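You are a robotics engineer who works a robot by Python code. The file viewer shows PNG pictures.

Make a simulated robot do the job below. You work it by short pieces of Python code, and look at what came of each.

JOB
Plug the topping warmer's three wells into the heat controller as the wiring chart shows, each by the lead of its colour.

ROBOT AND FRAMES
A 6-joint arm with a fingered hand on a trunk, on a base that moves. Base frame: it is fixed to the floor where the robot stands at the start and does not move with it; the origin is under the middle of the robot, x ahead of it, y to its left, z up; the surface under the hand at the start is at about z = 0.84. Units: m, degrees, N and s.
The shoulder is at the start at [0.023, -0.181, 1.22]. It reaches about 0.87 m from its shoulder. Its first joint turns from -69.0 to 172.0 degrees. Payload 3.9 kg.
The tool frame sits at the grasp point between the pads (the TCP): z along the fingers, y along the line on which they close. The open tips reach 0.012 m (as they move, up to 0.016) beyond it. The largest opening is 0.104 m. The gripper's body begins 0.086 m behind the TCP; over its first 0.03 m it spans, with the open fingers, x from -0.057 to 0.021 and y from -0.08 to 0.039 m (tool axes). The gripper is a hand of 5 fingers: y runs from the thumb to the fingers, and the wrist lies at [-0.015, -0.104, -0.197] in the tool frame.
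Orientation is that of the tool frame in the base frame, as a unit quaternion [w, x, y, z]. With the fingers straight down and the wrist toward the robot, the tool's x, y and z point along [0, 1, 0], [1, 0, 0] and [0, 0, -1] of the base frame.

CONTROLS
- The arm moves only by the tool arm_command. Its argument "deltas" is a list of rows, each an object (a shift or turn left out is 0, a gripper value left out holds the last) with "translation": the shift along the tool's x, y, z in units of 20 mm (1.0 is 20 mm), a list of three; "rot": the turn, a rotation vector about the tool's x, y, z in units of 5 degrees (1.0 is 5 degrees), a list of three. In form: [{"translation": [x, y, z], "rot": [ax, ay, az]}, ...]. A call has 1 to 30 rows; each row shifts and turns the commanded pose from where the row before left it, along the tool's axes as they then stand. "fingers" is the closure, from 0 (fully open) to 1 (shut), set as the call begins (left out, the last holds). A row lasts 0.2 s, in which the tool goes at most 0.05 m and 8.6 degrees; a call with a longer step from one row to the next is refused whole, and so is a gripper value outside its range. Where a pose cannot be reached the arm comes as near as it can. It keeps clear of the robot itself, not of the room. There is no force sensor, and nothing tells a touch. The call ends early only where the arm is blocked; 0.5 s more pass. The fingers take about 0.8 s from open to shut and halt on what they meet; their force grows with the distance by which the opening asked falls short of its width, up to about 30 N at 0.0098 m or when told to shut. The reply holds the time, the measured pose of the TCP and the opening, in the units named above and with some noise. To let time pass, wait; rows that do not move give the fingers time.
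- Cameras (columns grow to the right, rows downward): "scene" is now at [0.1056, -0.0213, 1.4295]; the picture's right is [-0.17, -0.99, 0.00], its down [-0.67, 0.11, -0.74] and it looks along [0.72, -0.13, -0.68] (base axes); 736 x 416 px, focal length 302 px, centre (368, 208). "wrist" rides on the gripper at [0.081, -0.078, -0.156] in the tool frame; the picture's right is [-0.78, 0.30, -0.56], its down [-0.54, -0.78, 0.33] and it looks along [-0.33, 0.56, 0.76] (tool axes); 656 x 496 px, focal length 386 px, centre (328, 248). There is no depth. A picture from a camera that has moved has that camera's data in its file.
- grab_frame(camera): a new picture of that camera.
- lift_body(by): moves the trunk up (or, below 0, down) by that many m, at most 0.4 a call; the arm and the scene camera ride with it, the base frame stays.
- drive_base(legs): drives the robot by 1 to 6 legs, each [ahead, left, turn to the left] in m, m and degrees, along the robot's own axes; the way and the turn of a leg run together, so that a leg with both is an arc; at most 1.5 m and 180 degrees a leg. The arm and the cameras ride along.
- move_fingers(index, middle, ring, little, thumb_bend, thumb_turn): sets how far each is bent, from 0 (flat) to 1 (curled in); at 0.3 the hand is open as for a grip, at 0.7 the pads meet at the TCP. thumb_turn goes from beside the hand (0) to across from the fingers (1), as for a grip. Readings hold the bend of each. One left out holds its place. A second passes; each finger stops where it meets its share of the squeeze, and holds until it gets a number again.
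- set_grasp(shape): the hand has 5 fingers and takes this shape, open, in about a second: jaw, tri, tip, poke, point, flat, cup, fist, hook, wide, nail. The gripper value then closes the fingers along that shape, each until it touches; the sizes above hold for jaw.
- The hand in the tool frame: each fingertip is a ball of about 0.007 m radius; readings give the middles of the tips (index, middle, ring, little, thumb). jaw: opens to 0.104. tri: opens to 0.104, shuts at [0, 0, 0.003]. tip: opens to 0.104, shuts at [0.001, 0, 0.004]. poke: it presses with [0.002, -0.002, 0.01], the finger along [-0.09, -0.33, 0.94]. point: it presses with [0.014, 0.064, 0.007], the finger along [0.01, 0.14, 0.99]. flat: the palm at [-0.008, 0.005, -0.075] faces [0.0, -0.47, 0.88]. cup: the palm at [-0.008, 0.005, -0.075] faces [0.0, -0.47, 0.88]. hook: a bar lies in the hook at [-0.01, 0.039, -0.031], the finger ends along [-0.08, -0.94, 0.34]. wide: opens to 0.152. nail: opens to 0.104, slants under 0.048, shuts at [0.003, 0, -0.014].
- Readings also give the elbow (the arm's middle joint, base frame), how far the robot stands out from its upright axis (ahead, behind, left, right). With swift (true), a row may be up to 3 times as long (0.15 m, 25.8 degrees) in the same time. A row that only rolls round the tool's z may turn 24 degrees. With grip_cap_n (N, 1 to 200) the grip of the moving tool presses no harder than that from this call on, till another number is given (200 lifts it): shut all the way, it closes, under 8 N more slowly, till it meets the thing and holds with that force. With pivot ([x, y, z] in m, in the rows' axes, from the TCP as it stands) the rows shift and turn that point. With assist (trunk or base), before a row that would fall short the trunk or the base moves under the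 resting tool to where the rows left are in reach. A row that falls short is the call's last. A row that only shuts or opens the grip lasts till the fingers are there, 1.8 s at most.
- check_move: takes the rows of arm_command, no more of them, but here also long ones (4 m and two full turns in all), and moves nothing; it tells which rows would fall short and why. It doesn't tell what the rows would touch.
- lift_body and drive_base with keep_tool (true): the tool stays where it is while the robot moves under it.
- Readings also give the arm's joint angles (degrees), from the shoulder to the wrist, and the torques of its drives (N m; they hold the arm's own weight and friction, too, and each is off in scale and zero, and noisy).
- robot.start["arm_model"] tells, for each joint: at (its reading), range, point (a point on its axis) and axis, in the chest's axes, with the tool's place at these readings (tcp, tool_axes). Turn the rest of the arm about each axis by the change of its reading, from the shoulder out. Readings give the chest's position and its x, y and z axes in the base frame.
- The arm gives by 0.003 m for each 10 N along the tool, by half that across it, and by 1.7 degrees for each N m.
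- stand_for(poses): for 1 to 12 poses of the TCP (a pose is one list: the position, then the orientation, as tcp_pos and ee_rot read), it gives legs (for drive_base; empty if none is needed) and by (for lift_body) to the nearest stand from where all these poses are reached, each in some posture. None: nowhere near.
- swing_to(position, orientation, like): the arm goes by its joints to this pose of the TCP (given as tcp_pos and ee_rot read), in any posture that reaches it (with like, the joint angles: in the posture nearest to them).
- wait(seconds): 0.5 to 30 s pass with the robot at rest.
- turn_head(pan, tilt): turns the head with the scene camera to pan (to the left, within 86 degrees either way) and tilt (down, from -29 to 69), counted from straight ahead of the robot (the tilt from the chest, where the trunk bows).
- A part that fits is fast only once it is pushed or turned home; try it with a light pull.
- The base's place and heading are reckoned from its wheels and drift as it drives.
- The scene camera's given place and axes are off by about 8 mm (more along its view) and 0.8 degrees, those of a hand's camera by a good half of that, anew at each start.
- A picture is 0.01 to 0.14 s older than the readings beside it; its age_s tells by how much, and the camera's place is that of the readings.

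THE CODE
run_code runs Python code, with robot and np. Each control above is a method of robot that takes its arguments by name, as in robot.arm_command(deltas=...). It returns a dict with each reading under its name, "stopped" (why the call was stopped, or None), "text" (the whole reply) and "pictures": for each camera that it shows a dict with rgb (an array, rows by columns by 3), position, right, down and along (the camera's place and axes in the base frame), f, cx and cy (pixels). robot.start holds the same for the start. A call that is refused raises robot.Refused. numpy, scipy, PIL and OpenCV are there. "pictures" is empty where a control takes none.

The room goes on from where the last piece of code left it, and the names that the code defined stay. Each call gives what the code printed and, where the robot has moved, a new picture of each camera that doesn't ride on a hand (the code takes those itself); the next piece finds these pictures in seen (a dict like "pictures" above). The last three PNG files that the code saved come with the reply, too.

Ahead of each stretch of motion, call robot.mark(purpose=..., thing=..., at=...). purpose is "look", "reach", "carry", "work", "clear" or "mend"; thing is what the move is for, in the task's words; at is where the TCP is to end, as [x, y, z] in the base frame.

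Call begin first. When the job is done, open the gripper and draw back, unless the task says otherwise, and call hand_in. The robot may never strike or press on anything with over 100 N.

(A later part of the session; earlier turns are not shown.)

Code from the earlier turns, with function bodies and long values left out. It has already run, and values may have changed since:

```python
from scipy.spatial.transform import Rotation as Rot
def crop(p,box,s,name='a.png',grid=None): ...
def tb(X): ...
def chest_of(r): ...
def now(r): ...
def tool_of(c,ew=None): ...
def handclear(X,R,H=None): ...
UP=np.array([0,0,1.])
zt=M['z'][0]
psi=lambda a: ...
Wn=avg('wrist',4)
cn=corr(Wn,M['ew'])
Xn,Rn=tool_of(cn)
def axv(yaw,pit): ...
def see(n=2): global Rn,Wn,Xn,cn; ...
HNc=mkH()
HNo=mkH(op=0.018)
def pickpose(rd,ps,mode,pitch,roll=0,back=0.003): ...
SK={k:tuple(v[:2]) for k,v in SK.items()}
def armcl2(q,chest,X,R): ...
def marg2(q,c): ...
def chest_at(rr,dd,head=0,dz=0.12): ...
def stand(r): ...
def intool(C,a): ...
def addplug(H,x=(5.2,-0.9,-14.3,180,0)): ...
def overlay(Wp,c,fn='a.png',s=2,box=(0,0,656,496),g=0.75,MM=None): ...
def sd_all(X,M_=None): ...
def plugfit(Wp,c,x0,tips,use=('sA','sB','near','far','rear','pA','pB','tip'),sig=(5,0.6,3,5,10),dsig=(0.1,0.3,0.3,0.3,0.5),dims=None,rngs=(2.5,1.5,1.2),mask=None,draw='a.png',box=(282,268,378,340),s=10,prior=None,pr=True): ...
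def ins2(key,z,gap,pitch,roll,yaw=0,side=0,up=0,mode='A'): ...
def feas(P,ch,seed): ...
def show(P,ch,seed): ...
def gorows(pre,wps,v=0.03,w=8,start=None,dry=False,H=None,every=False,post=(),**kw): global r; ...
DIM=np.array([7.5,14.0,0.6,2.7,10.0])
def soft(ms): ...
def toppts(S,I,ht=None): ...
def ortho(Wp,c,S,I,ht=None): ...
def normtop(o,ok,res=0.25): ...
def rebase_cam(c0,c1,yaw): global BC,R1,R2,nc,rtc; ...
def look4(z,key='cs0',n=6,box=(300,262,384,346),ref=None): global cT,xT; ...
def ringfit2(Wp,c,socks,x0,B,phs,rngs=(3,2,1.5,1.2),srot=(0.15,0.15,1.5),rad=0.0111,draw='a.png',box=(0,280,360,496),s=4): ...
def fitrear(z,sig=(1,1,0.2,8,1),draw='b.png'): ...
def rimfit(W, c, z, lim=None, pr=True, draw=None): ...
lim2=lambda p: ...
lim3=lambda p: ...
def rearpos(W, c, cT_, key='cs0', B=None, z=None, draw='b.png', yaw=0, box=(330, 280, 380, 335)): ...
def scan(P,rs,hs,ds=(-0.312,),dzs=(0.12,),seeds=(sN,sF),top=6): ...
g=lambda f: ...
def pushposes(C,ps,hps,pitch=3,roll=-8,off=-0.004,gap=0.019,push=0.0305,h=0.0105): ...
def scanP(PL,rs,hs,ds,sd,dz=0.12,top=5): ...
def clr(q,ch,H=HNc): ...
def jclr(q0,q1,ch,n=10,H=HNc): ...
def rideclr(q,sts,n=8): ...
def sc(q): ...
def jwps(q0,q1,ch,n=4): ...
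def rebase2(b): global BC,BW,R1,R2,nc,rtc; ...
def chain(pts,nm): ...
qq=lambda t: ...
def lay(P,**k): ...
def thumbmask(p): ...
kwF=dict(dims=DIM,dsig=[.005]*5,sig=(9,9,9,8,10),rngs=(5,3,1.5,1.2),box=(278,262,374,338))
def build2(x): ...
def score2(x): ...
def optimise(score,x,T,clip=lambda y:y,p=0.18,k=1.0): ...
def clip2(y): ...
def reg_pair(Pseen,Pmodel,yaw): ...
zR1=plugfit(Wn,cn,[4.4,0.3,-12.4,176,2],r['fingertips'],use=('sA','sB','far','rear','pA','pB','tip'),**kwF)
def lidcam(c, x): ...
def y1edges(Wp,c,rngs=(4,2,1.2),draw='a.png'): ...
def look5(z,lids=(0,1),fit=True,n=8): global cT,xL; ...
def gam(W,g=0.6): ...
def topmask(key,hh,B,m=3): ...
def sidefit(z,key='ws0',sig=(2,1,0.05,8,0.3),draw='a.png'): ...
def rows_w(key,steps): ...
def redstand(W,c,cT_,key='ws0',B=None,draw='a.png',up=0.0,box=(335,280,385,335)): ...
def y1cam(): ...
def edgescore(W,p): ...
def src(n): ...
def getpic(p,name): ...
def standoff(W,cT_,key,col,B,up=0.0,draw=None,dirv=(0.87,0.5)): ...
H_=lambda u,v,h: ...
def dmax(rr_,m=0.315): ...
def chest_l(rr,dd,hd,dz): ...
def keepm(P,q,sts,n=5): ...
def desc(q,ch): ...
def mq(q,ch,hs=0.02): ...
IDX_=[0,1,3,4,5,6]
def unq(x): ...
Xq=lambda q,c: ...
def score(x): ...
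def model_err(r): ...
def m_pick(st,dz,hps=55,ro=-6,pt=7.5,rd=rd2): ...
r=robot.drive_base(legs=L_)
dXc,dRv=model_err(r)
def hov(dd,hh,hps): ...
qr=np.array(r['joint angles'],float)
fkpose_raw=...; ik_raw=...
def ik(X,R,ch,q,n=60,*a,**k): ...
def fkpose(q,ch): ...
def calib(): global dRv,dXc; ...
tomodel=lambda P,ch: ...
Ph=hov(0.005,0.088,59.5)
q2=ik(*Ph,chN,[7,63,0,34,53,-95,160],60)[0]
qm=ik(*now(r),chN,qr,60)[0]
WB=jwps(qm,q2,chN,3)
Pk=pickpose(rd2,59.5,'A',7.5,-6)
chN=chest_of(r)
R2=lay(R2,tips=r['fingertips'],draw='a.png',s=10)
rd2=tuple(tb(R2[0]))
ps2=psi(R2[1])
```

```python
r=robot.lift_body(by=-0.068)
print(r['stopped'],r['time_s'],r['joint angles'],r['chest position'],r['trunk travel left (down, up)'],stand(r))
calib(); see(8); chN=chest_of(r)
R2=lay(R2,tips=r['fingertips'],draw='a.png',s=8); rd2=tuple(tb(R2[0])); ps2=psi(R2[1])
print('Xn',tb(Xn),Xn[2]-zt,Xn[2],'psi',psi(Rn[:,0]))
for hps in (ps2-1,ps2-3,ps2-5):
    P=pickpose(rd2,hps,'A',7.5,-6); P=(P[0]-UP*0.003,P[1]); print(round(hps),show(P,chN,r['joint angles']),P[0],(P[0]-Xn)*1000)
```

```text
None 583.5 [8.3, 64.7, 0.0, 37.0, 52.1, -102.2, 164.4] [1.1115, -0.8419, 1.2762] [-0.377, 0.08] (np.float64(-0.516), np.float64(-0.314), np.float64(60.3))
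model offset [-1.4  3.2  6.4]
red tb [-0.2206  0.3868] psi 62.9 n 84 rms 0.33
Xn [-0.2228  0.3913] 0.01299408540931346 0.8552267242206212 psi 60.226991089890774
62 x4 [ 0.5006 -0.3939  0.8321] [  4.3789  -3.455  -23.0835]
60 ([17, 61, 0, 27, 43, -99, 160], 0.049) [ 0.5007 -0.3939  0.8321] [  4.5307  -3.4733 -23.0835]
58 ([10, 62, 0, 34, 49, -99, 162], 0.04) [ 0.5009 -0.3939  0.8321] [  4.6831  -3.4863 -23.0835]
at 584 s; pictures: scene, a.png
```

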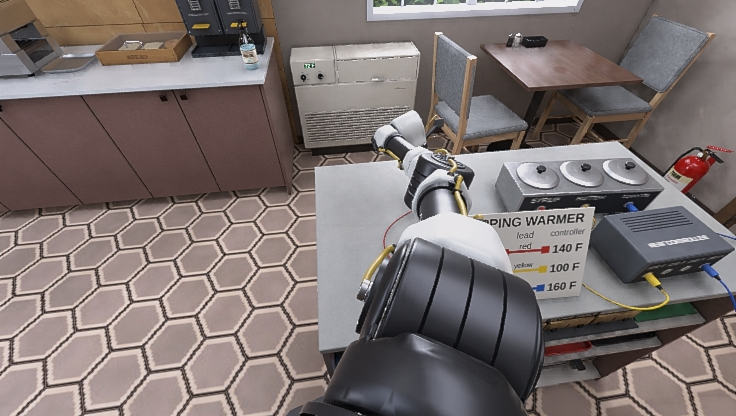

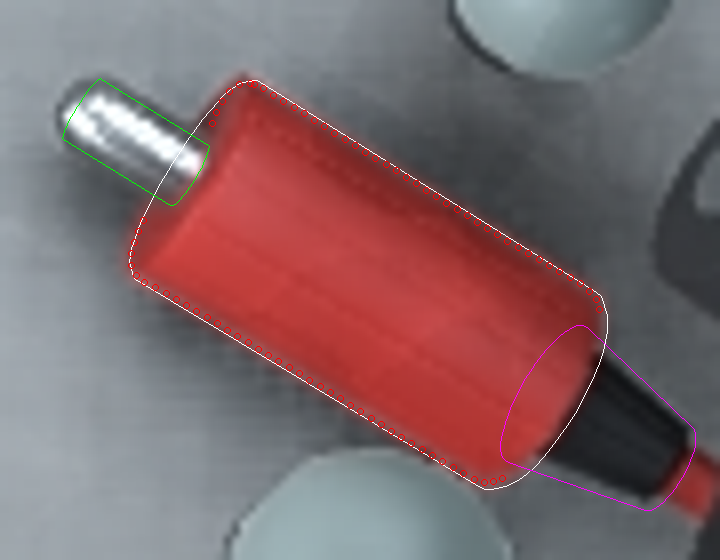

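```python
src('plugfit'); print(kwF); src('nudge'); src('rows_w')
intool(*R2)
Ct=Rn.T@(R2[0]-Xn)*1000; at=Rn.T@R2[1]; print(Ct,at, axv(180,5), axv(183,0))
```

```text
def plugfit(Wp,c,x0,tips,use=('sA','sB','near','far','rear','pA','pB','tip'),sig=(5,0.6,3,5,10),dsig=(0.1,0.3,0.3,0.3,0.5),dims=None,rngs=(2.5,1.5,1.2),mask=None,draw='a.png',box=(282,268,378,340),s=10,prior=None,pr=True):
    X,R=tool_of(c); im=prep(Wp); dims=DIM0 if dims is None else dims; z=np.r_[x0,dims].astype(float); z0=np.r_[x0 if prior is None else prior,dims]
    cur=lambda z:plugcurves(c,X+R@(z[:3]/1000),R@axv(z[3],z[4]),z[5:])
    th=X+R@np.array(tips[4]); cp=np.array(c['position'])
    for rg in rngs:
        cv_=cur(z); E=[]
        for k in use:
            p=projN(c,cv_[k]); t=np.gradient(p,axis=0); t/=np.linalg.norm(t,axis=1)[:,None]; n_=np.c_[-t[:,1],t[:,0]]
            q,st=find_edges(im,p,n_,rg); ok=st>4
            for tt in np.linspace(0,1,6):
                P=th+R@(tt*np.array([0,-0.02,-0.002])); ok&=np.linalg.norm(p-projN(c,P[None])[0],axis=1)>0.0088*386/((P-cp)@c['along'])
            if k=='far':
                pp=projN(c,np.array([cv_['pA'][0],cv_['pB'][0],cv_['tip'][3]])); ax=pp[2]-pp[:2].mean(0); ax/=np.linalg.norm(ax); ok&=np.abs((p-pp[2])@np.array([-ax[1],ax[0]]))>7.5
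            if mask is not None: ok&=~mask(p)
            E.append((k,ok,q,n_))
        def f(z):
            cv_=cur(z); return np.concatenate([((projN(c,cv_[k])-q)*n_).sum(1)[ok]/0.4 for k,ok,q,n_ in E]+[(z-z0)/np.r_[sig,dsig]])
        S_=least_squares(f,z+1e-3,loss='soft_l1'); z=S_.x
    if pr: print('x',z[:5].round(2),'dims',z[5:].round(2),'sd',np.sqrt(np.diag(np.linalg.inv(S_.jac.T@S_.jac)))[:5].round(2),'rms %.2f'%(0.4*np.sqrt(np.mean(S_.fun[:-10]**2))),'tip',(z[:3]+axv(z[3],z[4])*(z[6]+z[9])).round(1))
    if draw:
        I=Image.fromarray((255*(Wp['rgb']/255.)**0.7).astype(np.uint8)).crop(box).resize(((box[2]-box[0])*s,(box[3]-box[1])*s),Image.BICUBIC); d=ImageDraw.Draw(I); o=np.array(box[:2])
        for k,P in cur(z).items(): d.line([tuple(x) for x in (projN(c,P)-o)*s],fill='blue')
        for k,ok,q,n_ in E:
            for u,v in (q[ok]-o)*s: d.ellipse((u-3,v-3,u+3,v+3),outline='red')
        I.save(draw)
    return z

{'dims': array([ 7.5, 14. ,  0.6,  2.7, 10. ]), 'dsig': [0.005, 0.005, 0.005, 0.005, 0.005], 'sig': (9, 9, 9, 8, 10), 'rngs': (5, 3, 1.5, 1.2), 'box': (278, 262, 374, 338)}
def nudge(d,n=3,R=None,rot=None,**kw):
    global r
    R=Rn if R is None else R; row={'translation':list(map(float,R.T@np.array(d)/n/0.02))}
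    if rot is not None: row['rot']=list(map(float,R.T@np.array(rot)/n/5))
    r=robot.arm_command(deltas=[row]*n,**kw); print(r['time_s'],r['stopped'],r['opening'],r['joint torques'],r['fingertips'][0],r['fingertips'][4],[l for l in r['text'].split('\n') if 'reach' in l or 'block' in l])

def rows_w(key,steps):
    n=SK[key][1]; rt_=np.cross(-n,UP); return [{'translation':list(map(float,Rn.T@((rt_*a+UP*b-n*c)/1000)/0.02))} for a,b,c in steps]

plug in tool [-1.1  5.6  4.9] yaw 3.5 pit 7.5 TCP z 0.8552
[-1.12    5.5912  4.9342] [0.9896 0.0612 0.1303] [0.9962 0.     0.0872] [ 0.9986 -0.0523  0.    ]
at 584 s; pictures: none, as the robot has not moved
```

```python
USE=('sA','sB','far','rear','pA','pB','tip')
kw2=dict(kwF); kw2['box']=(262,262,372,352); kw2['s']=9
zz=plugfit(Wn,cn,[-1.1,5.6,6,176.5,7.5],r['fingertips'],use=USE,**kw2)
C=Xn+Rn@zz[:3]/1000; print('plug centre',tb(C),C[2], 'psi',psi(Rn@axv(zz[3],zz[4])))
print(r['fingertips'])
```

```text
x [ -4.81   9.22  12.18 179.84   0.05] dims [ 7.5 14.   0.6  2.7 10. ] sd [0.26 0.26 0.49 0.64 1.17] rms 0.30 tip [19.2  9.3 12.2]
plug centre [-0.2215  0.383 ] 0.8416131140564941 psi 60.377618834752965
[[0.0017, 0.0209, -0.0132], [-0.0078, -0.0038, -0.0469], [-0.0247, -0.0066, -0.0547], [-0.0352, -0.0086, -0.0621], [0.0028, -0.0224, -0.0149]]
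at 584 s; pictures: a.png
```

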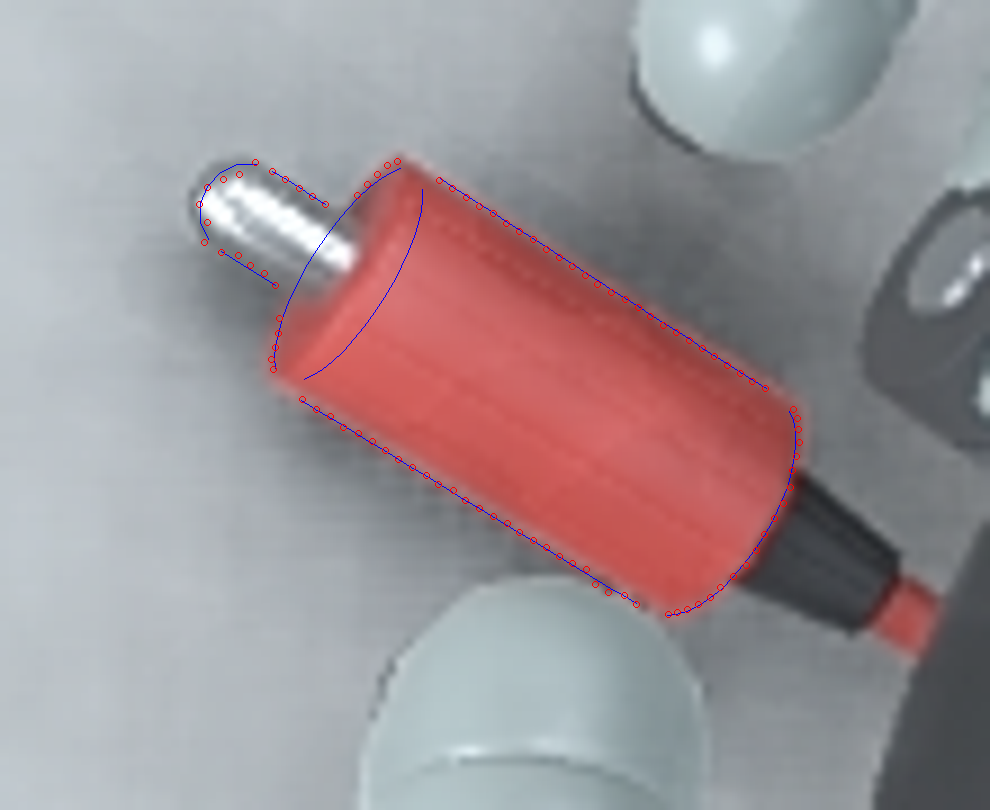

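```python
d=Rn@np.array([-0.0048,0.0048,0]); d[2]=0
rows=[{'translation':list(map(float,Rn.T@(d*a_-UP*h_)/0.02))} for a_,h_ in ((0.55,0.004),(0.35,0.006),(0.1,0.006),(0,0.002))]
print(show((now(r)[0]+d-UP*0.0226,now(r)[1]),chN,r['joint angles']))
r=robot.arm_command(deltas=rows)
print(r['stopped'],r['time_s'],r['joint angles'],r['fingertips'][0],r['fingertips'][4],r['joint torques'])
see(8); print('Xn z',Xn[2],r['tcp_pos'])
zz=plugfit(Wn,cn,[3.5,1.3,-8,179,2],r['fingertips'],use=USE,**kw2)
C=Xn+Rn@zz[:3]/1000; print('plug centre',tb(C),C[2], 'psi',psi(Rn@axv(zz[3],zz[4])))
```

```text
([10, 62, 0, 34, 49, -100, 164], 0.041)
None 585.3 [3.0, 64.4, 0.0, 40.9, 56.3, -100.6, 167.8] [0.0017, 0.0209, -0.0132] [0.0028, -0.0224, -0.0149] [3.11, 19.64, 0.28, 0.86, -1.03, -0.61, 0.02]
Xn z 0.8390618966655693 [0.5033, -0.3977, 0.8409]
x [  3.62   0.9   -3.41 186.77 -12.01] dims [ 7.5 14.   0.6  2.7 10. ] sd [0.28 0.3  0.56 0.37 0.66] rms 0.35 tip [26.9 -1.9 -8.4]
plug centre [-0.2227  0.3825] 0.8428132096866783 psi 54.51431037305768
at 585 s; pictures: scene, a.png
```

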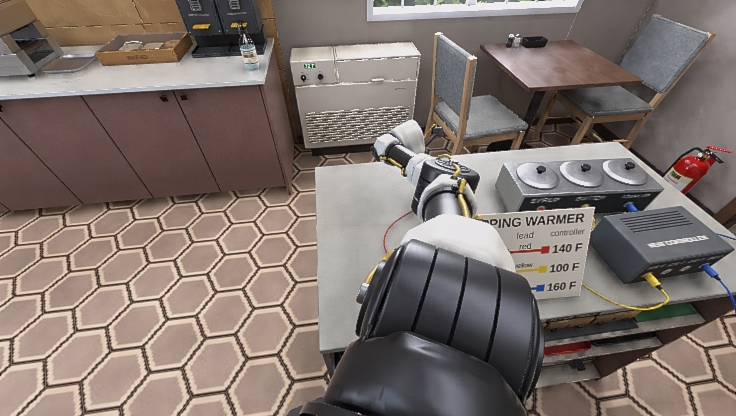

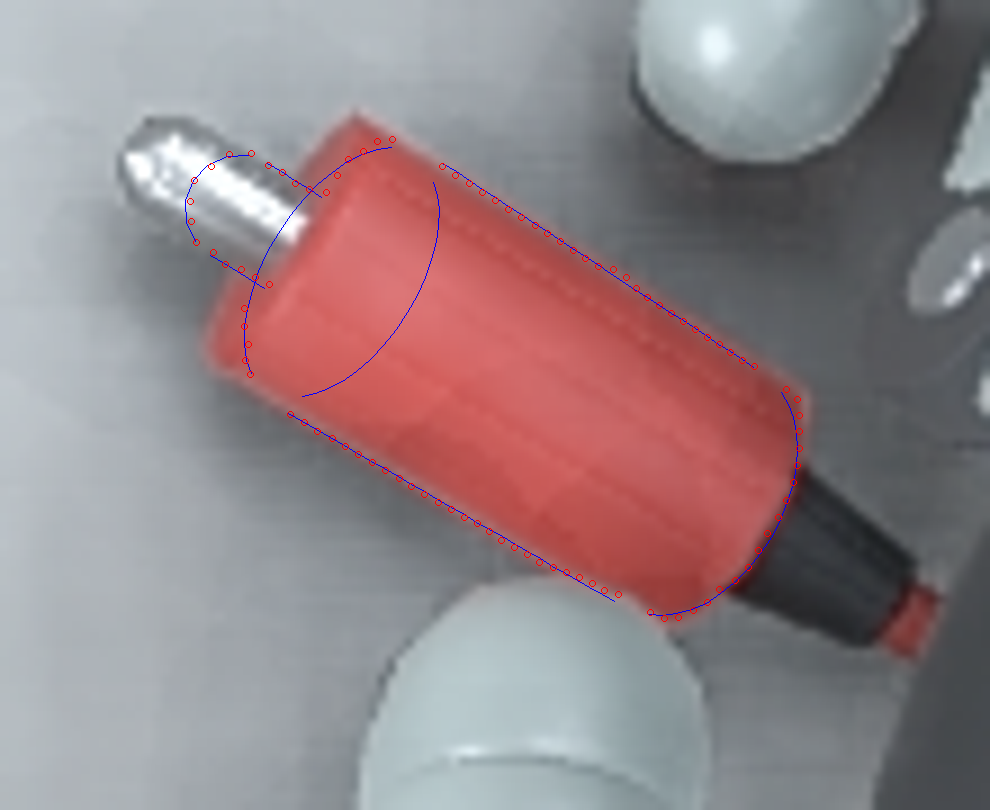

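```python
for x0 in ([6.5,-0.5,-7,178,6],[5.5,0.5,-5,179,3]):
    zz=plugfit(Wn,cn,x0,r['fingertips'],use=USE,**kw2)
    C=Xn+Rn@zz[:3]/1000; print('plug centre',tb(C),C[2], 'psi',psi(Rn@axv(zz[3],zz[4])))
R2b=lay(R2,tips=r['fingertips']); intool(*R2b)
calib(); print(Rn.T@UP)
```

```text
x [  5.73  -0.22  -5.56 182.36  -1.08] dims [ 7.5 14.   0.6  2.7 10. ] sd [0.22 0.23 0.43 0.59 1.09] rms 0.37 tip [29.7 -1.2 -6. ]
plug centre [-0.2216  0.3842] 0.8453410714585976 psi 57.911348529431685
x [  5.67  -0.17  -5.46 182.42  -1.1 ] dims [ 7.5 14.   0.6  2.7 10. ] sd [0.22 0.23 0.43 0.6  1.12] rms 0.37 tip [29.6 -1.2 -5.9]
plug centre [-0.2216  0.3841] 0.845225245833442 psi 57.850959186786
red tb [-0.2208  0.3864] psi 62.5 n 92 rms 0.28
plug in tool [ 8.  -2.2 -9.4] yaw 3.2 pit 7.5 TCP z 0.8391
model offset [-1.4  3.5  4. ]
[ 0.135  -0.1059 -0.9852]
at 585 s; pictures: a.png
```

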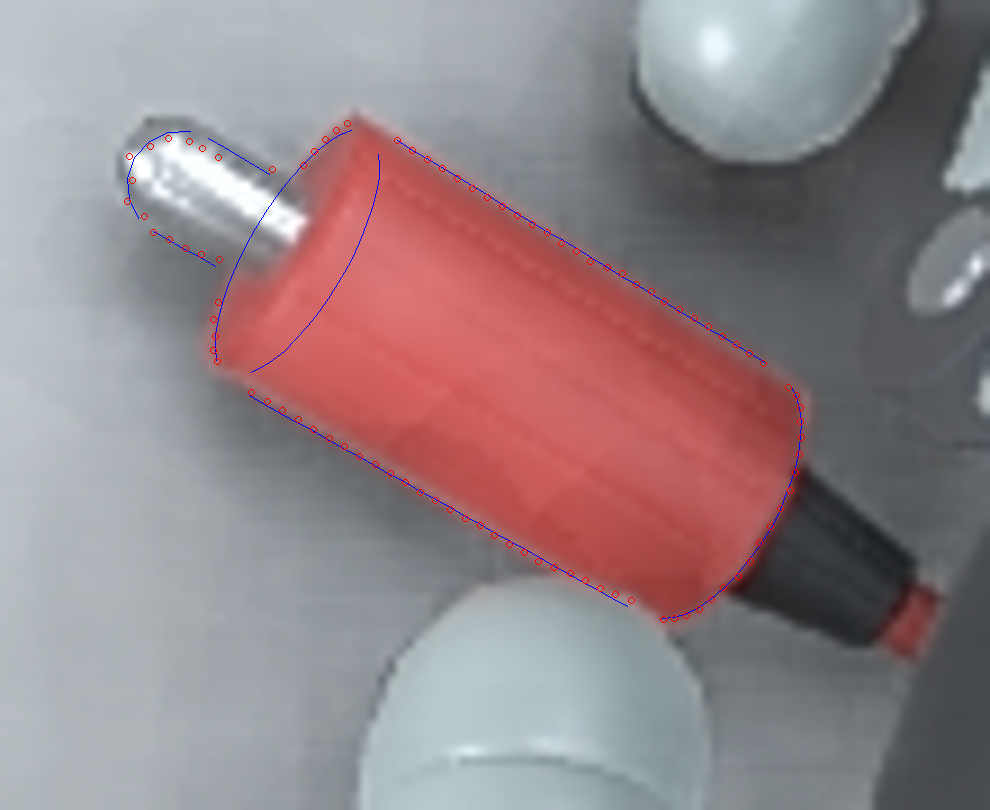

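```python
d=Rn@np.array([0.0025,-0.0017,0]); d[2]=0
rows=[{'translation':list(map(float,Rn.T@(d*a_-UP*h_)/0.02))} for a_,h_ in ((0.7,0.003),(0.3,0.0025),(0,0.0015))]
r=robot.arm_command(deltas=rows)
print(r['stopped'],r['time_s'],r['joint angles'],r['fingertips'][0],r['fingertips'][4],r['joint torques'])
see(8); print('Xn z',Xn[2],r['tcp_pos'])
zz=plugfit(Wn,cn,[4.5,0.3,-12,181,0],r['fingertips'],use=USE,**kw2)
C=Xn+Rn@zz[:3]/1000; print('plug centre',tb(C),C[2], 'psi',psi(Rn@axv(zz[3],zz[4])))
```

```text
None 586.4 [16.3, 60.6, 0.0, 28.2, 43.5, -99.4, 160.7] [0.0029, 0.0192, -0.0136] [0.0028, -0.0224, -0.0149] [4.37, 16.45, 0.12, 1.48, -0.61, -0.05, 0.0]
Xn z 0.8319675409292514 [0.5007, -0.3957, 0.834]
x [  4.18   1.08 -11.01 182.01  -1.95] dims [ 7.5 14.   0.6  2.7 10. ] sd [0.23 0.24 0.44 0.54 0.94] rms 0.38 tip [ 28.2   0.2 -11.8]
plug centre [-0.2214  0.3836] 0.8432758767884395 psi 58.76737722972423
at 586 s; pictures: scene, a.png
```

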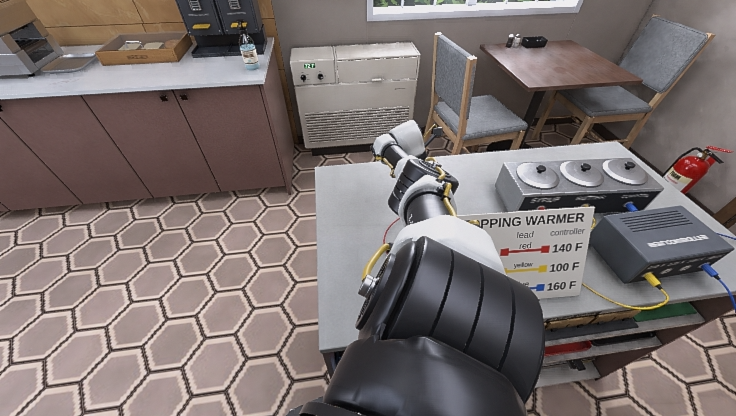

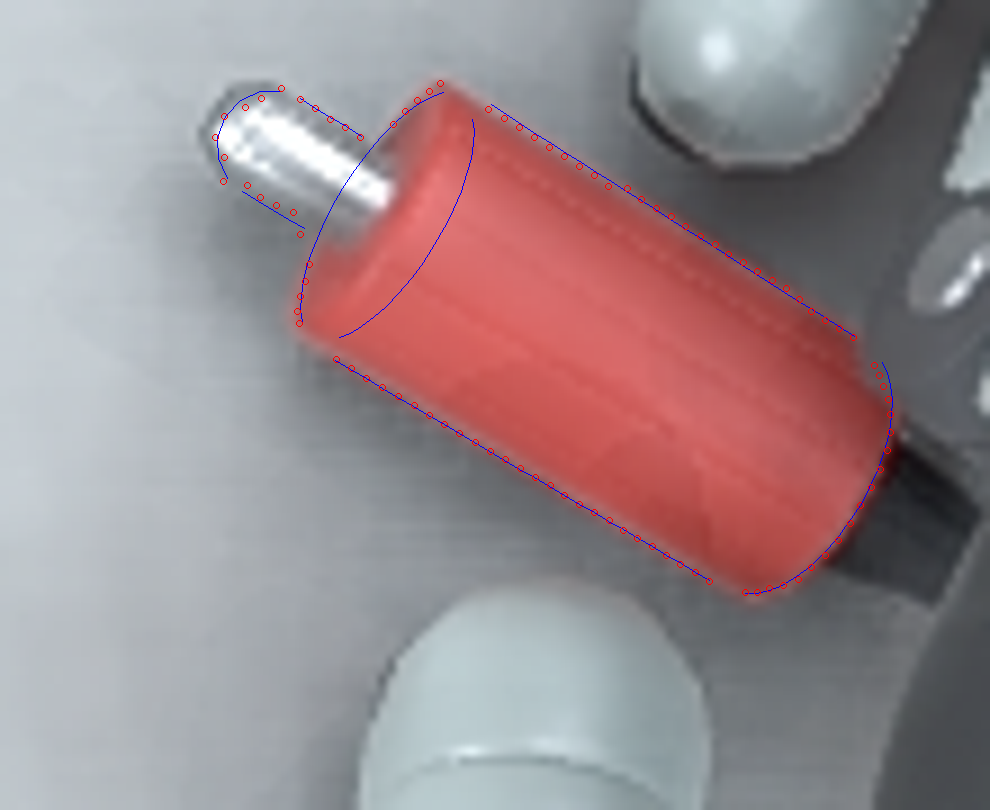

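```python
up1={'translation':list(map(float,Rn.T@(UP*0.001)/0.02))}
r=robot.arm_command(deltas=[{},{},up1,up1,{}],fingers=1.0,grip_cap_n=12)
print(r['stopped'],r['time_s'],r['opening'],r['joint angles'],r['fingertips'][0],r['fingertips'][4],r['joint torques'])
see(8); print('Xn z',Xn[2],r['tcp_pos'])
zR2=plugfit(Wn,cn,[4.3,0.3,-12.4,181,0],r['fingertips'],use=USE,**kw2)
print(zR1)
```

```text
None 588.4 0.0094 [14.3, 61.1, 0.0, 30.3, 45.5, -99.7, 161.8] [0.0038, 0.0112, -0.0141] [0.003, -0.0131, -0.0163] [3.49, 19.08, 0.18, 1.56, -1.02, -0.39, 0.04]
Xn z 0.8339631972163797 [0.4998, -0.3963, 0.8331]
x [  5.05   0.19 -11.4  184.79  -0.27] dims [ 7.5 14.   0.6  2.7 10. ] sd [0.24 0.27 0.46 0.53 0.98] rms 0.34 tip [ 29.   -1.8 -11.5]
[  4.2      0.27   -12.4    178.4      1.       7.4986  14.0009   0.5996   2.6994   9.9999]
at 588 s; pictures: scene, a.png
```

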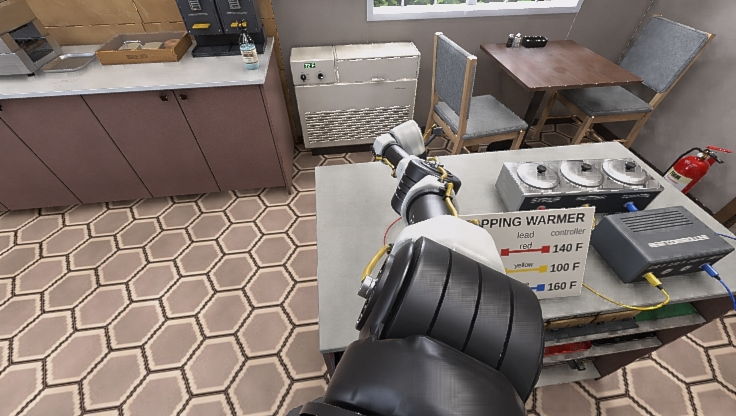

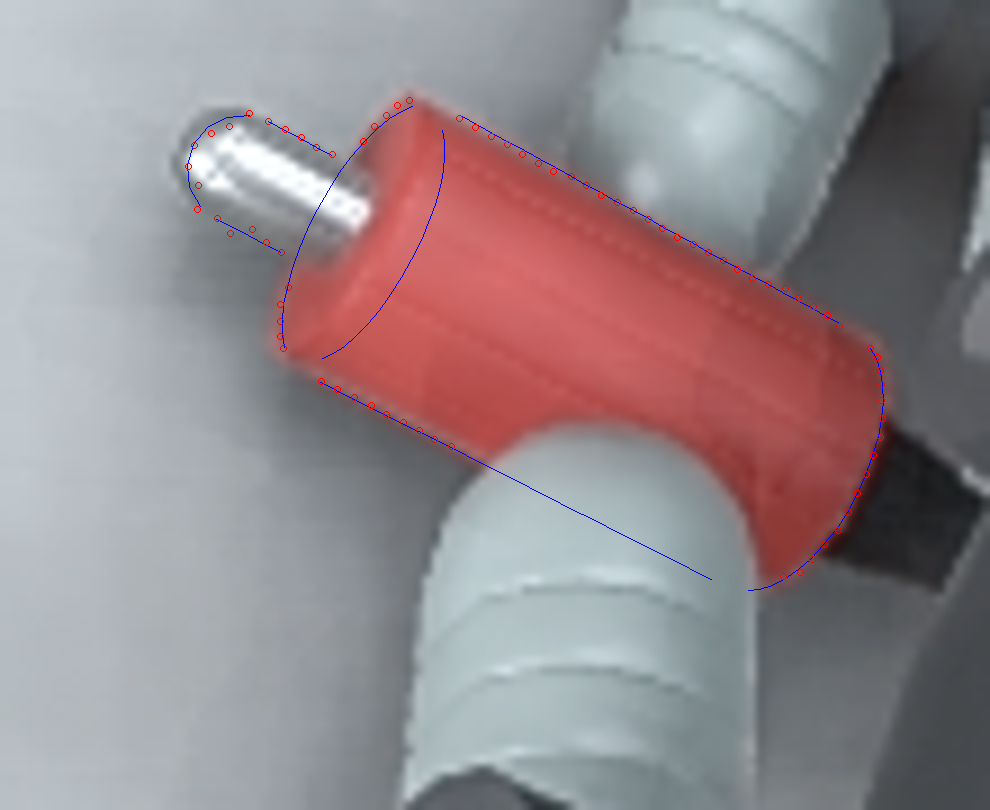

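```python
calib(); chN=chest_of(r); qN=np.array(r['joint angles'],float)
zI=np.r_[4.5,0.3,-12.4,183,1,DIM]
print({k:(np.round(tb(SK[k][0]),4).tolist(),round(SK[k][0][2]-zt,4),round(psi(-SK[k][1]),1)) for k in SK})
HP2=addplug(HNc,zI[:5])
PI=[ins2('cs2',zI,gp,4,12,yaw=-3) for gp in (0.04,0.0,-0.01)]
print(handclear(*PI[-1],HNc))
L=[]
for rr_ in np.arange(-0.55,-0.1,0.05):
    for dd in (-0.32,-0.38,-0.44):
        for hd in range(-20,45,5):
            c=chest_at(rr_,dd,hd); fs=[feas(P,c,[0,55,0,70,40,-70,60]) for P in PI]
            if all(fs): L.append((min(g(f) for f in fs),round(rr_,2),dd,hd,fs[1][1].tolist(),fs[1][2][:2]))
for hd in range(-20,45,5):
    l=sorted([x for x in L if x[3]==hd],key=lambda k:-k[0])[:3]
    for x in l: print(x)
```

```text
model offset [0.4 2.7 4.5]
{'ws0': ([0.0544, 0.2775], np.float64(0.0381), np.float64(4.3)), 'ws1': ([0.179, 0.2682], np.float64(0.0381), np.float64(4.3)), 'ws2': ([0.3036, 0.2588], np.float64(0.0381), np.float64(4.3)), 'cs0': ([0.1834, 0.0517], np.float64(0.0381), np.float64(-0.6)), 'cs1': ([0.2334, 0.0522], np.float64(0.0381), np.float64(-0.6)), 'cs2': ([0.2835, 0.0527], np.float64(0.0381), np.float64(-0.6)), 'cs3': ([0.3335, 0.0533], np.float64(0.0381), np.float64(-0.6))}
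{'camera': ('ctrl', 53), 'flange': ('ctrl', 33), 'index': ('ctrl', 8), 'little': ('ctrl', 50), 'middle': ('ctrl', 21), 'palm': ('ctrl', 12), 'ring': ('ctrl', 37), 'thumb': ('ctrl', -1)}
(2.23, np.float64(-0.35), -0.32, -20, [26, 14, 0, 56, -35, -63, 81], (0.047, 'ctrl'))
(1.6, np.float64(-0.4), -0.32, -20, [33, 18, 0, 42, -34, -55, 82], (0.047, 'ctrl'))
(1.49, np.float64(-0.3), -0.32, -20, [21, 10, 0, 65, -38, -68, 81], (0.047, 'ctrl'))
(2.67, np.float64(-0.35), -0.32, -15, [20, 20, 0, 62, -29, -66, 83], (0.047, 'ctrl'))
(2.41, np.float64(-0.4), -0.32, -15, [26, 23, 0, 49, -27, -59, 82], (0.047, 'ctrl'))
(2.39, np.float64(-0.3), -0.32, -15, [16, 15, 0, 70, -33, -71, 83], (0.047, 'ctrl'))
(2.67, np.float64(-0.4), -0.32, -10, [19, 29, 0, 56, -21, -62, 85], (0.047, 'ctrl'))
(2.67, np.float64(-0.35), -0.32, -10, [14, 25, 0, 67, -24, -69, 86], (0.047, 'ctrl'))
(2.67, np.float64(-0.3), -0.32, -10, [10, 21, 0, 75, -28, -75, 87], (0.047, 'ctrl'))
(2.67, np.float64(-0.4), -0.32, -5, [11, 35, 0, 61, -15, -65, 89], (0.047, 'ctrl'))
(2.67, np.float64(-0.35), -0.32, -5, [7, 32, 0, 72, -17, -72, 91], (0.047, 'ctrl'))
(2.67, np.float64(-0.35), -0.38, -5, [21, 26, 0, 56, -24, -67, 89], (0.047, 'ctrl'))
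(2.67, np.float64(-0.45), -0.32, 0, [9, 43, 0, 53, -7, -57, 91], (0.047, 'ctrl'))
(2.67, np.float64(-0.4), -0.32, 0, [2, 42, 0, 67, -8, -67, 96], (0.047, 'ctrl'))
(2.67, np.float64(-0.35), -0.32, 0, [-2, 39, 0, 77, -11, -74, 98], (0.047, 'ctrl'))
(2.67, np.float64(-0.4), -0.38, 5, [9, 42, 0, 55, -9, -64, 95], (0.047, 'ctrl'))
(2.67, np.float64(-0.35), -0.32, 5, [-13, 46, 0, 81, -3, -75, 107], (0.047, 'ctrl'))
(2.67, np.float64(-0.35), -0.38, 5, [4, 39, 0, 67, -10, -73, 98], (0.047, 'ctrl'))
(2.67, np.float64(-0.35), -0.38, 10, [-6, 46, 0, 72, -2, -74, 106], (0.047, 'ctrl'))
(2.67, np.float64(-0.35), -0.44, 10, [12, 39, 0, 54, -11, -69, 98], (0.047, 'ctrl'))
(2.67, np.float64(-0.3), -0.38, 10, [-8, 42, 0, 80, -6, -81, 108], (0.047, 'ctrl'))
(2.67, np.float64(-0.35), -0.44, 15, [2, 46, 0, 60, -3, -71, 104], (0.047, 'ctrl'))
(2.67, np.float64(-0.3), -0.44, 15, [-1, 43, 0, 69, -5, -79, 107], (0.047, 'ctrl'))
(2.67, np.float64(-0.25), -0.38, 15, [-17, 45, 0, 90, -3, -88, 117], (0.047, 'ctrl'))
(2.67, np.float64(-0.25), -0.44, 20, [-12, 46, 0, 81, 0, -86, 116], (0.048, 'ctrl'))
(2.33, np.float64(-0.3), -0.44, 20, [-13, 50, 0, 74, 5, -79, 116], (0.047, 'ctrl'))
(2.23, np.float64(-0.2), -0.44, 20, [-9, 40, 0, 85, -6, -93, 115], (0.048, 'ctrl'))
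(2.45, np.float64(-0.2), -0.44, 25, [-20, 48, 0, 90, 4, -93, 126], (0.048, 'ctrl'))
(1.73, np.float64(-0.25), -0.44, 25, [-25, 55, 0, 86, 11, -85, 128], (0.048, 'ctrl'))
(1.36, np.float64(-0.4), -0.44, 25, [-21, 59, 0, 56, 18, -60, 116], (0.048, 'ctrl'))
(1.64, np.float64(-0.15), -0.44, 30, [-27, 49, 0, 97, 8, -99, 134], (0.048, 'ctrl'))
(0.87, np.float64(-0.2), -0.44, 30, [-35, 59, 0, 95, 17, -89, 140], (0.048, 'ctrl'))
(0.79, np.float64(-0.45), -0.44, 30, [-19, 59, 0, 37, 24, -47, 109], (0.048, 'ctrl'))
(0.37, np.float64(-0.45), -0.44, 35, [-34, 61, 0, 40, 33, -43, 117], (0.048, 'ctrl'))
(-0.2, np.float64(-0.15), -0.44, 35, [-43, 62, 0, 102, 22, -93, 151], (0.048, 'ctrl'))
(-0.27, np.float64(-0.5), -0.38, 35, [-37, 59, 0, 31, 39, -33, 111], (0.048, 'ctrl'))
(-0.41, np.float64(-0.45), -0.44, 40, [-45, 61, 0, 41, 40, -39, 122], (0.048, 'ctrl'))
at 588 s; pictures: none, as the robot has not moved
```

```python
def iscam(v): return isinstance(v,dict) and 'along' in v and 'position' in v
out=[]
for k,v in list(globals().items()):
    cs=[v] if iscam(v) else [x for x in v if iscam(x)] if isinstance(v,(tuple,list)) and len(v)<6 else []
    if cs and abs(cs[-1].get('f',0)-386)<5:
        X,R=tool_of(cs[-1]); p=tb(X)
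        if p[0]>0.1 and p[1]<0.1: out.append((k,len(cs),'rgb' in cs[0],np.round(p,3).tolist(),round(X[2]-zt,3),round(psi(R[:,0])),round(np.degrees(np.arcsin(R[2,0])),1),round(np.degrees(np.arcsin(R[2,1])),1)))
for o in out: print(o)
```

```text
('W3', 1, True, [0.407, -0.008], np.float64(0.302), -89, np.float64(0.4), np.float64(-0.3))
('CW3', 1, True, [0.41, -0.009], np.float64(0.3), -89, np.float64(0.2), np.float64(-0.1))
('Wc', 1, True, [0.179, 0.028], np.float64(0.021), -4, np.float64(2.0), np.float64(-20.2))
('Wd', 1, True, [0.407, 0.031], np.float64(0.098), 171, np.float64(-7.6), np.float64(7.5))
('We', 1, True, [0.349, 0.026], np.float64(0.044), -177, np.float64(-8.2), np.float64(26.8))
('cB', 1, True, [0.131, -0.003], np.float64(0.071), 65, np.float64(3.6), np.float64(-29.2))
('cC', 1, True, [0.174, -0.001], np.float64(0.024), -3, np.float64(2.1), np.float64(-20.0))
('cG', 1, True, [0.145, -0.034], np.float64(0.087), 61, np.float64(4.3), np.float64(-28.0))
('VB', 2, True, [0.135, -0.006], np.float64(0.07), 64, np.float64(3.7), np.float64(-29.1))
('VC', 2, True, [0.176, 0.002], np.float64(0.023), -3, np.float64(2.0), np.float64(-20.0))
('VD', 3, True, [0.175, 0.024], np.float64(0.026), -4, np.float64(1.9), np.float64(-20.0))
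('cc_', 1, True, [0.177, 0.025], np.float64(0.022), -4, np.float64(1.9), np.float64(-20.1))
('cTc', 1, True, [0.176, 0.023], np.float64(0.023), -4, np.float64(2.0), np.float64(-20.0))
('VE', 3, True, [0.175, 0.035], np.float64(0.023), -6, np.float64(4.2), np.float64(-20.0))
('VF', 3, True, [0.175, 0.032], np.float64(0.024), -6, np.float64(4.3), np.float64(-19.9))
at 588 s; pictures: none, as the robot has not moved
```

```python
stN=np.array(stand(r),float); cT0=chest_at(*stN); print(stN,cT0[0]-chN[0])
Ppre=ins2('cs2',zI,0.02,7,5,yaw=-1); Pin=ins2('cs2',zI,-0.01,7,5,yaw=-1); print(handclear(*Pin,HNc))
Xl,Rl=now(r); Pup=(Xl+UP*0.066,Rl); qup=ik(*Pup,cT0,qN,60)[0]; print(qup.round())
def mq2(q,ch,hs=0.025):
    X,R=fkpose(q,ch); c=armcl2(q,ch,X,R)[0]; h=min(v[1] for v in handclear(X,R,HP2).values())
    return min(marg2(q,c),h/1000/hs,1.8),X
def unp(x):
    q=np.zeros(7); q[IDX_]=x[:6]; return q,x[6:9]*[0.01,0.01,1],x[9:12]*[0.01,0.01,1]
def score(x,pr=False):
    q,s1,s2=unp(x); ms=[]; XX=[Pup[0]]
    if s1[1]>-0.32 or s2[1]>-0.32: return (-9,)
    for t in (0.5,1): m,X=mq2(qup*(1-t)+q*t,cT0); ms.append(m); XX.append(X)
    for a_,b_,n_ in ((stN,s1,10),(s1,s2,8)):
        for t in np.linspace(0,1,n_+1)[1:]:
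            m,X=mq2(q,chest_at(*(a_*(1-t)+b_*t))); ms.append(m); XX.append(X)
    c2=chest_at(*s2); f=feas(Pin,c2,[0,45,0,65,0,-70,105]); 
    if f is None: return (-8,)
    ms+= [f[0]/1.3]*2; qe=ik(*Ppre,c2,f[1].astype(float),20)[0]
    for t in (0.25,0.5,0.75): m,X=mq2(q*(1-t)+qe*t,c2); ms.append(m); XX.append(X)
    XX.append(Ppre[0]); XX=np.array(XX); lc=np.linalg.norm(np.diff(XX,axis=0),axis=1).sum(); lb=np.linalg.norm((s1-stN)[:2])+np.linalg.norm((s2-s1)[:2])
    if pr:
        for X,m in zip(XX[1:],ms[:20]+ms[22:]): print(np.round(tb(X),3),round(X[2]-zt,3),round(m,2))
        print('q',q.round(),'qe',qe.round(),'s1',s1.round(3),'s2',s2.round(3))
    return round(soft(np.minimum(ms,1.8))-1.0*lc-0.6*lb,3),round(min(ms),2),round(lc,3),round(lb,3)
sg_=np.r_[np.ones(6)*2.5,1.2,1.2,2,1.5,1.5,2]
x=np.r_[8,66,45,50,-103,150,-48,-33,28,-35,-43,16.]
x=optimise(score,x,100,p=0.25); score(x,True); xC=x
```

```text
[-0.516 -0.314 60.3  ] [0.0025 0.0029 0.0679]
{'camera': ('ctrl', 68), 'flange': ('ctrl', 44), 'index': ('ctrl', 7), 'little': ('ctrl', 52), 'middle': ('ctrl', 23), 'palm': ('ctrl', 13), 'ring': ('ctrl', 39), 'thumb': ('ctrl', 4)}
[ 18.  60.   0.  25.  41. -98. 159.]
start (np.float64(-0.217), 0.28, np.float64(1.019), np.float64(0.203))
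1788 (np.float64(0.445), 1.16, np.float64(0.957), np.float64(0.073))
[-0.23  0.42] 0.092 1.3
[-0.242  0.446] 0.127 1.45
[-0.202  0.428] 0.127 1.45
[-0.161  0.409] 0.127 1.45
[-0.122  0.388] 0.127 1.45
[-0.083  0.366] 0.127 1.45
[-0.046  0.341] 0.127 1.45
[-0.009  0.316] 0.127 1.45
[0.026 0.289] 0.127 1.45
[0.061 0.26 ] 0.127 1.45
[0.094 0.23 ] 0.127 1.44
[0.126 0.199] 0.127 1.45
[0.149 0.171] 0.127 1.45
[0.171 0.143] 0.127 1.45
[0.193 0.113] 0.127 1.45
[0.212 0.083] 0.127 1.45
[0.231 0.052] 0.127 1.45
[0.248 0.02 ] 0.127 1.45
[ 0.264 -0.013] 0.127 1.45
[ 0.279 -0.047] 0.127 1.45
[ 0.296 -0.029] 0.1 1.71
[ 0.303 -0.013] 0.074 1.36
[ 0.299 -0.001] 0.048 1.16
q [   8.   64.    0.   45.   31. -100.  139.] qe [-19.  60.   0.  55.  24. -47. 103.] s1 [-0.466 -0.351 33.045] s2 [-0.465 -0.362 13.077]
at 588 s; pictures: none, as the robot has not moved
```

```python
def tailclear(q,ch):
    X,R=fkpose(q,ch); p=X+R@np.array([-0.04,0,-0.0124]); p[2]=zt+0.04; o=sd_all(p[None]); return min(o['warmer'][0],o['ctrl'][0])
def score(x,pr=False):
    q,s1,s2=unp(x); ms=[]; XX=[Pup[0]]; tc=[]
    if s1[1]>-0.32 or s2[1]>-0.32: return (-9,)
    for t in (0.5,1): m,X=mq2(qup*(1-t)+q*t,cT0); ms.append(m); XX.append(X)
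    for a_,b_,n_ in ((stN,s1,10),(s1,s2,8)):
        for t in np.linspace(0,1,n_+1)[1:]:
            c=chest_at(*(a_*(1-t)+b_*t)); m,X=mq2(q,c); ms.append(m); XX.append(X); tc.append(tailclear(q,c))
    c2=chest_at(*s2); f=feas(Pin,c2,[0,45,0,65,0,-70,105]); 
    if f is None: return (-8,)
    ms+= [f[0]/1.7]*2; qe=ik(*Ppre,c2,f[1].astype(float),20)[0]
    for t in (0.25,0.5,0.75): m,X=mq2(q*(1-t)+qe*t,c2,0.02); ms.append(m); XX.append(X)
    XX.append(Ppre[0]); XX=np.array(XX); lc=np.linalg.norm(np.diff(XX,axis=0),axis=1).sum(); lb=np.linalg.norm((s1-stN)[:2])+np.linalg.norm((s2-s1)[:2])
    if pr:
        for X,m,t_ in zip(XX[1:],ms[:20]+ms[22:],[0,0]+tc+[0]*3): print(np.round(tb(X),3),round(X[2]-zt,3),round(m,2),round(t_,3))
        print('q',q.round(),desc(q,cT0),'qe',qe.round(),'s1',s1.round(3),'s2',s2.round(3),f)
    return round(soft(np.minimum(ms,1.8))-1.0*lc-0.3*lb+12*min(0,min(tc)-0.008)-0.01*max(0,qe[1]-50),3),round(min(ms),2),round(lc,3),round(lb,3),round(min(tc),3)
x=xC.copy(); x[9:12]=[-42,-38,10]
x=optimise(score,x,150,p=0.25); score(x,True); xC2=x
```

```text
start (np.float64(-0.035), np.float64(1.3), np.float64(1.084), np.float64(0.117), np.float64(-0.021))
1059 (np.float64(0.404), np.float64(1.3), np.float64(1.037), np.float64(0.109), np.float64(0.0))
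[-0.253  0.427] 0.091 1.3 0
[-0.283  0.454] 0.129 1.7 0
[-0.243  0.437] 0.129 1.7 0.242
[-0.203  0.417] 0.129 1.7 0.202
[-0.164  0.396] 0.129 1.7 0.164
[-0.126  0.374] 0.129 1.7 0.126
[-0.088  0.349] 0.129 1.7 0.089
[-0.052  0.324] 0.129 1.7 0.052
[-0.016  0.297] 0.129 1.68 0.029
[0.018 0.268] 0.129 1.68 0.049
[0.051 0.238] 0.129 1.7 0.076
[0.083 0.207] 0.129 1.4 0.085
[0.115 0.177] 0.129 1.7 0.056
[0.146 0.146] 0.129 1.64 0.027
[0.174 0.114] 0.129 1.64 0.0
[0.202 0.081] 0.129 1.64 0.0
[0.228 0.046] 0.129 1.64 0.034
[0.252 0.011] 0.129 1.7 0.068
[ 0.274 -0.025] 0.129 1.7 0.103
[ 0.295 -0.062] 0.129 1.7 0.139
[ 0.306 -0.044] 0.102 1.8 0
[ 0.309 -0.025] 0.075 1.8 0
[ 0.302 -0.008] 0.049 1.8 0
q [ 13.  63.   0.  45.  30. -98. 115.] ([-0.282, 0.457], np.float64(0.142), np.float64(4.0), (0.109, 'elbow', 'chart')) qe [ -8.  55.   0.  56.  16. -54.  99.] s1 [-0.473 -0.372 33.328] s2 [-0.439 -0.386 10.984] (np.float64(2.3923767168029983), array([  6,  51,   0,  46,  11, -53,  92]), (0.055, 'ctrl', 'j7'))
at 588 s; pictures: none, as the robot has not moved
```

```python
robot.mark(purpose='carry',thing='free plug of the red lead, to the 140 F socket',at=list(map(float,Ppre[0])))
W0=Wn
r=robot.lift_body(by=0.068)
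print(r['stopped'],r['time_s'],r['opening'],r['joint angles'],r['fingertips'][0],r['fingertips'][4],r['chest position'],r['tcp_pos'],r['trunk travel left (down, up)'])
calib(); see(8)
zR2=plugfit(Wn,cn,[4.5,0.3,-12.4,183,0],r['fingertips'],use=USE,**kw2)
crop(Wn,(0,0,656,496),2,'b.png')
```

```text
None 589.7 0.0091 [22.1, 59.2, 0.0, 21.5, 37.1, -97.5, 157.7] [0.0038, 0.0112, -0.0141] [0.003, -0.0131, -0.0147] [1.1138, -0.8385, 1.34] [0.5011, -0.3959, 0.9003] [-0.445, 0.012]
model offset [-0.9  1.4  2.7]
x [  4.88   0.67 -10.62 183.09   2.62] dims [ 7.5 14.   0.6  2.7 10. ] sd [0.22 0.25 0.42 0.57 1.09] rms 0.28 tip [28.8 -0.6 -9.5]
at 590 s; pictures: scene, a.png, b.png
```

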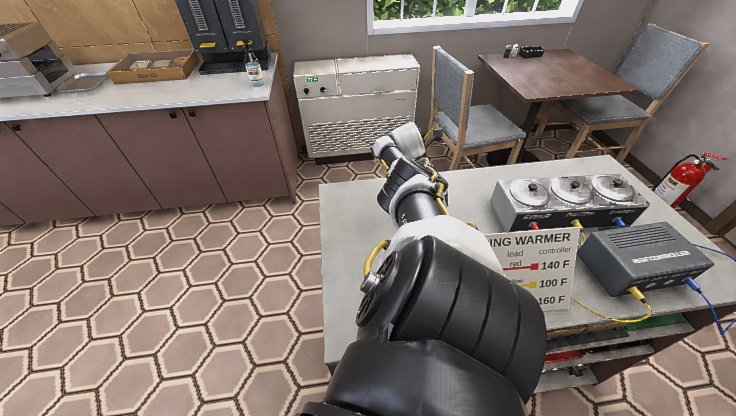

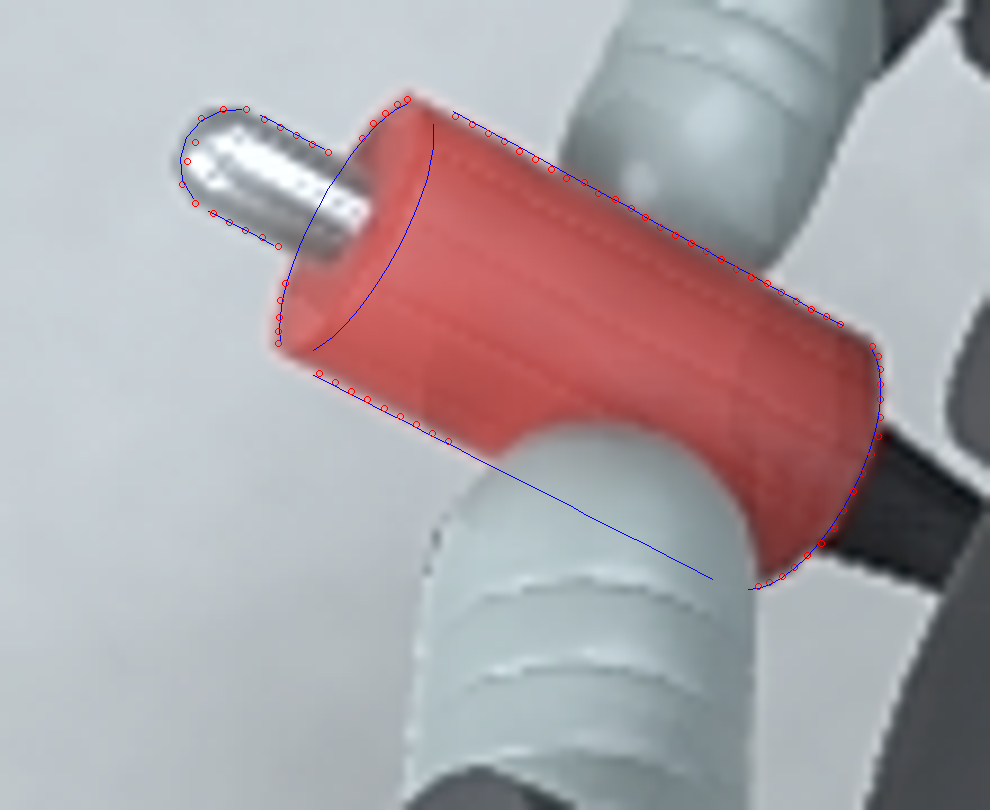

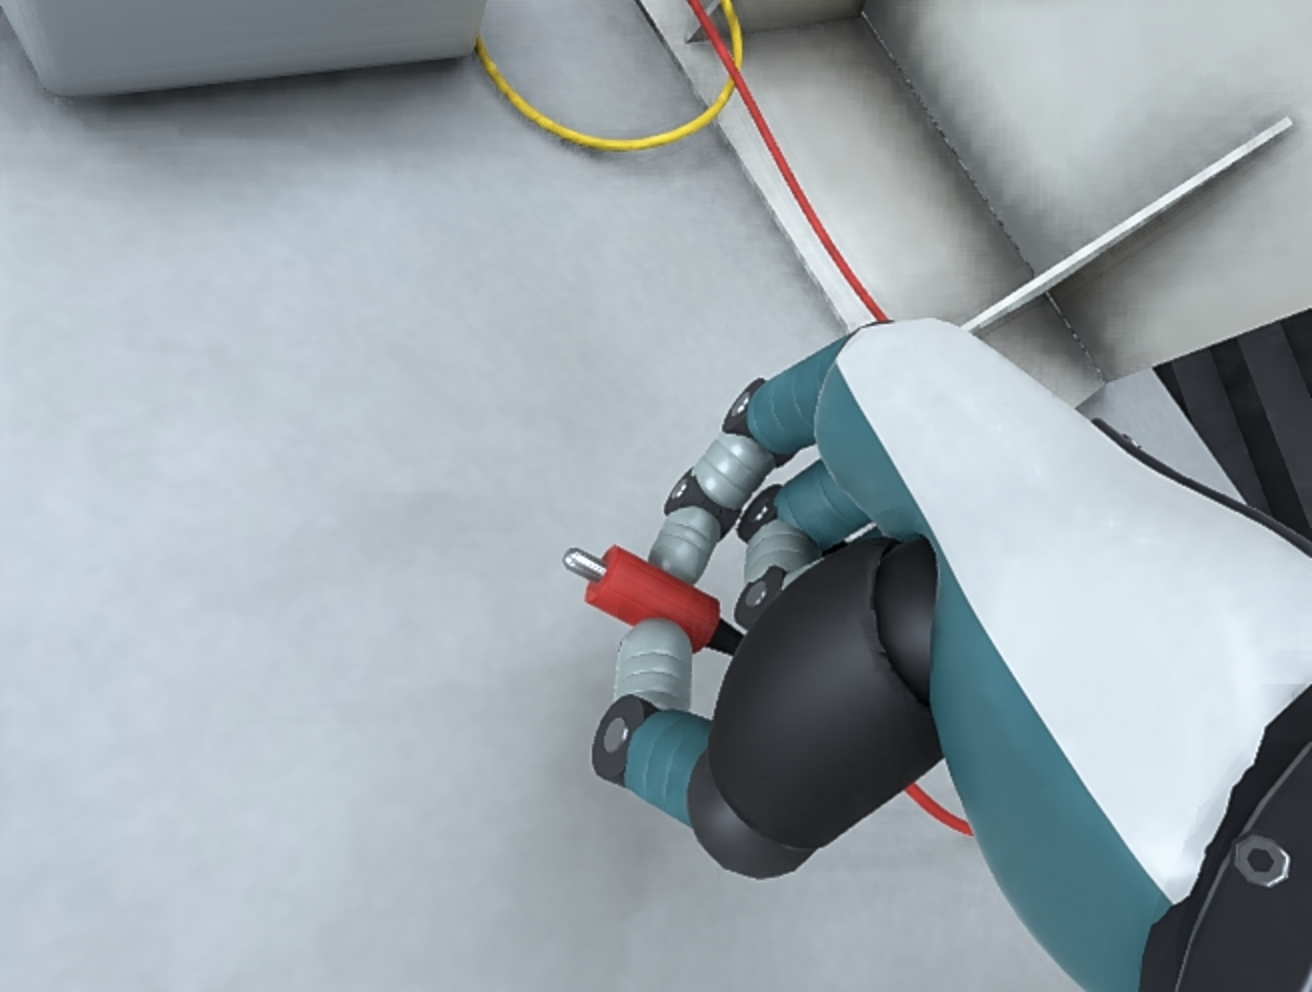

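```python
W2hold=(Wn,cn)
chN=chest_of(r); qN=np.array(r['joint angles'],float); qRide,s1,s2=unp(xC2)
WC=jwps(qN,qRide,chN,4)
gorows([],WC,v=0.022,w=7,dry=True,H=HP2,every=True)
```

```text
0 [-0.227  0.385] 0.058 60 [ 22  59   0  21  37 -97 158] (0.111, 'chart', 'elbow') (63, 'index', 'table') 0.1
1 [-0.228  0.389] 0.061 58 [ 24  59   0  20  35 -97 155] (0.115, 'chart', 'elbow') (65, 'plug', 'table') 0.1
2 [-0.232  0.397] 0.067 53 [ 24  59   0  22  33 -97 151] (0.114, 'chart', 'elbow') (71, 'plug', 'table') 0.0
3 [-0.236  0.407] 0.074 47 [ 21  60   0  26  35 -97 147] (0.109, 'chart', 'elbow') (79, 'index', 'table') 0.0
4 [-0.241  0.415] 0.081 41 [ 20  60   0  29  34 -97 143] (0.109, 'chart', 'elbow') (86, 'index', 'table') 0.0
5 [-0.246  0.423] 0.089 35 [ 19  61   0  32  33 -98 138] (0.107, 'chart', 'elbow') (93, 'plug', 'table') 0.0
6 [-0.252  0.43 ] 0.096 29 [ 18  61   0  34  33 -98 134] (0.107, 'chart', 'elbow') (101, 'index', 'table') 0.0
7 [-0.258  0.436] 0.104 23 [ 17  62   0  37  32 -98 129] (0.106, 'chart', 'elbow') (109, 'index', 'table') 0.0
8 [-0.264  0.442] 0.111 17 [ 16  62   0  40  32 -98 125] (0.106, 'chart', 'elbow') (116, 'plug', 'table') 0.0
9 [-0.271  0.446] 0.119 11 [ 15  62   0  42  30 -98 120] (0.106, 'chart', 'elbow') (124, 'index', 'table') 0.0
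10 [-0.276  0.45 ] 0.125 6 [ 14  63   0  44  30 -98 117] (0.106, 'chart', 'elbow') (129, 'plug', 'table') 0.0
11 [-0.279  0.451] 0.128 4 [ 13  63   0  45  30 -98 115] (0.106, 'chart', 'elbow') (132, 'plug', 'table') 0.1
n 11 err 0.1 arm (0.106, 'chart', 'elbow', 7) hand (63, 'index', 'table', 0) 
 qmin [ 13.  59.   0.  20.  30. -98. 115.] qmax [ 24.  63.   0.  45.  37. -97. 158.] dq 5.0
every row is in reach
at 590 s; pictures: scene
```

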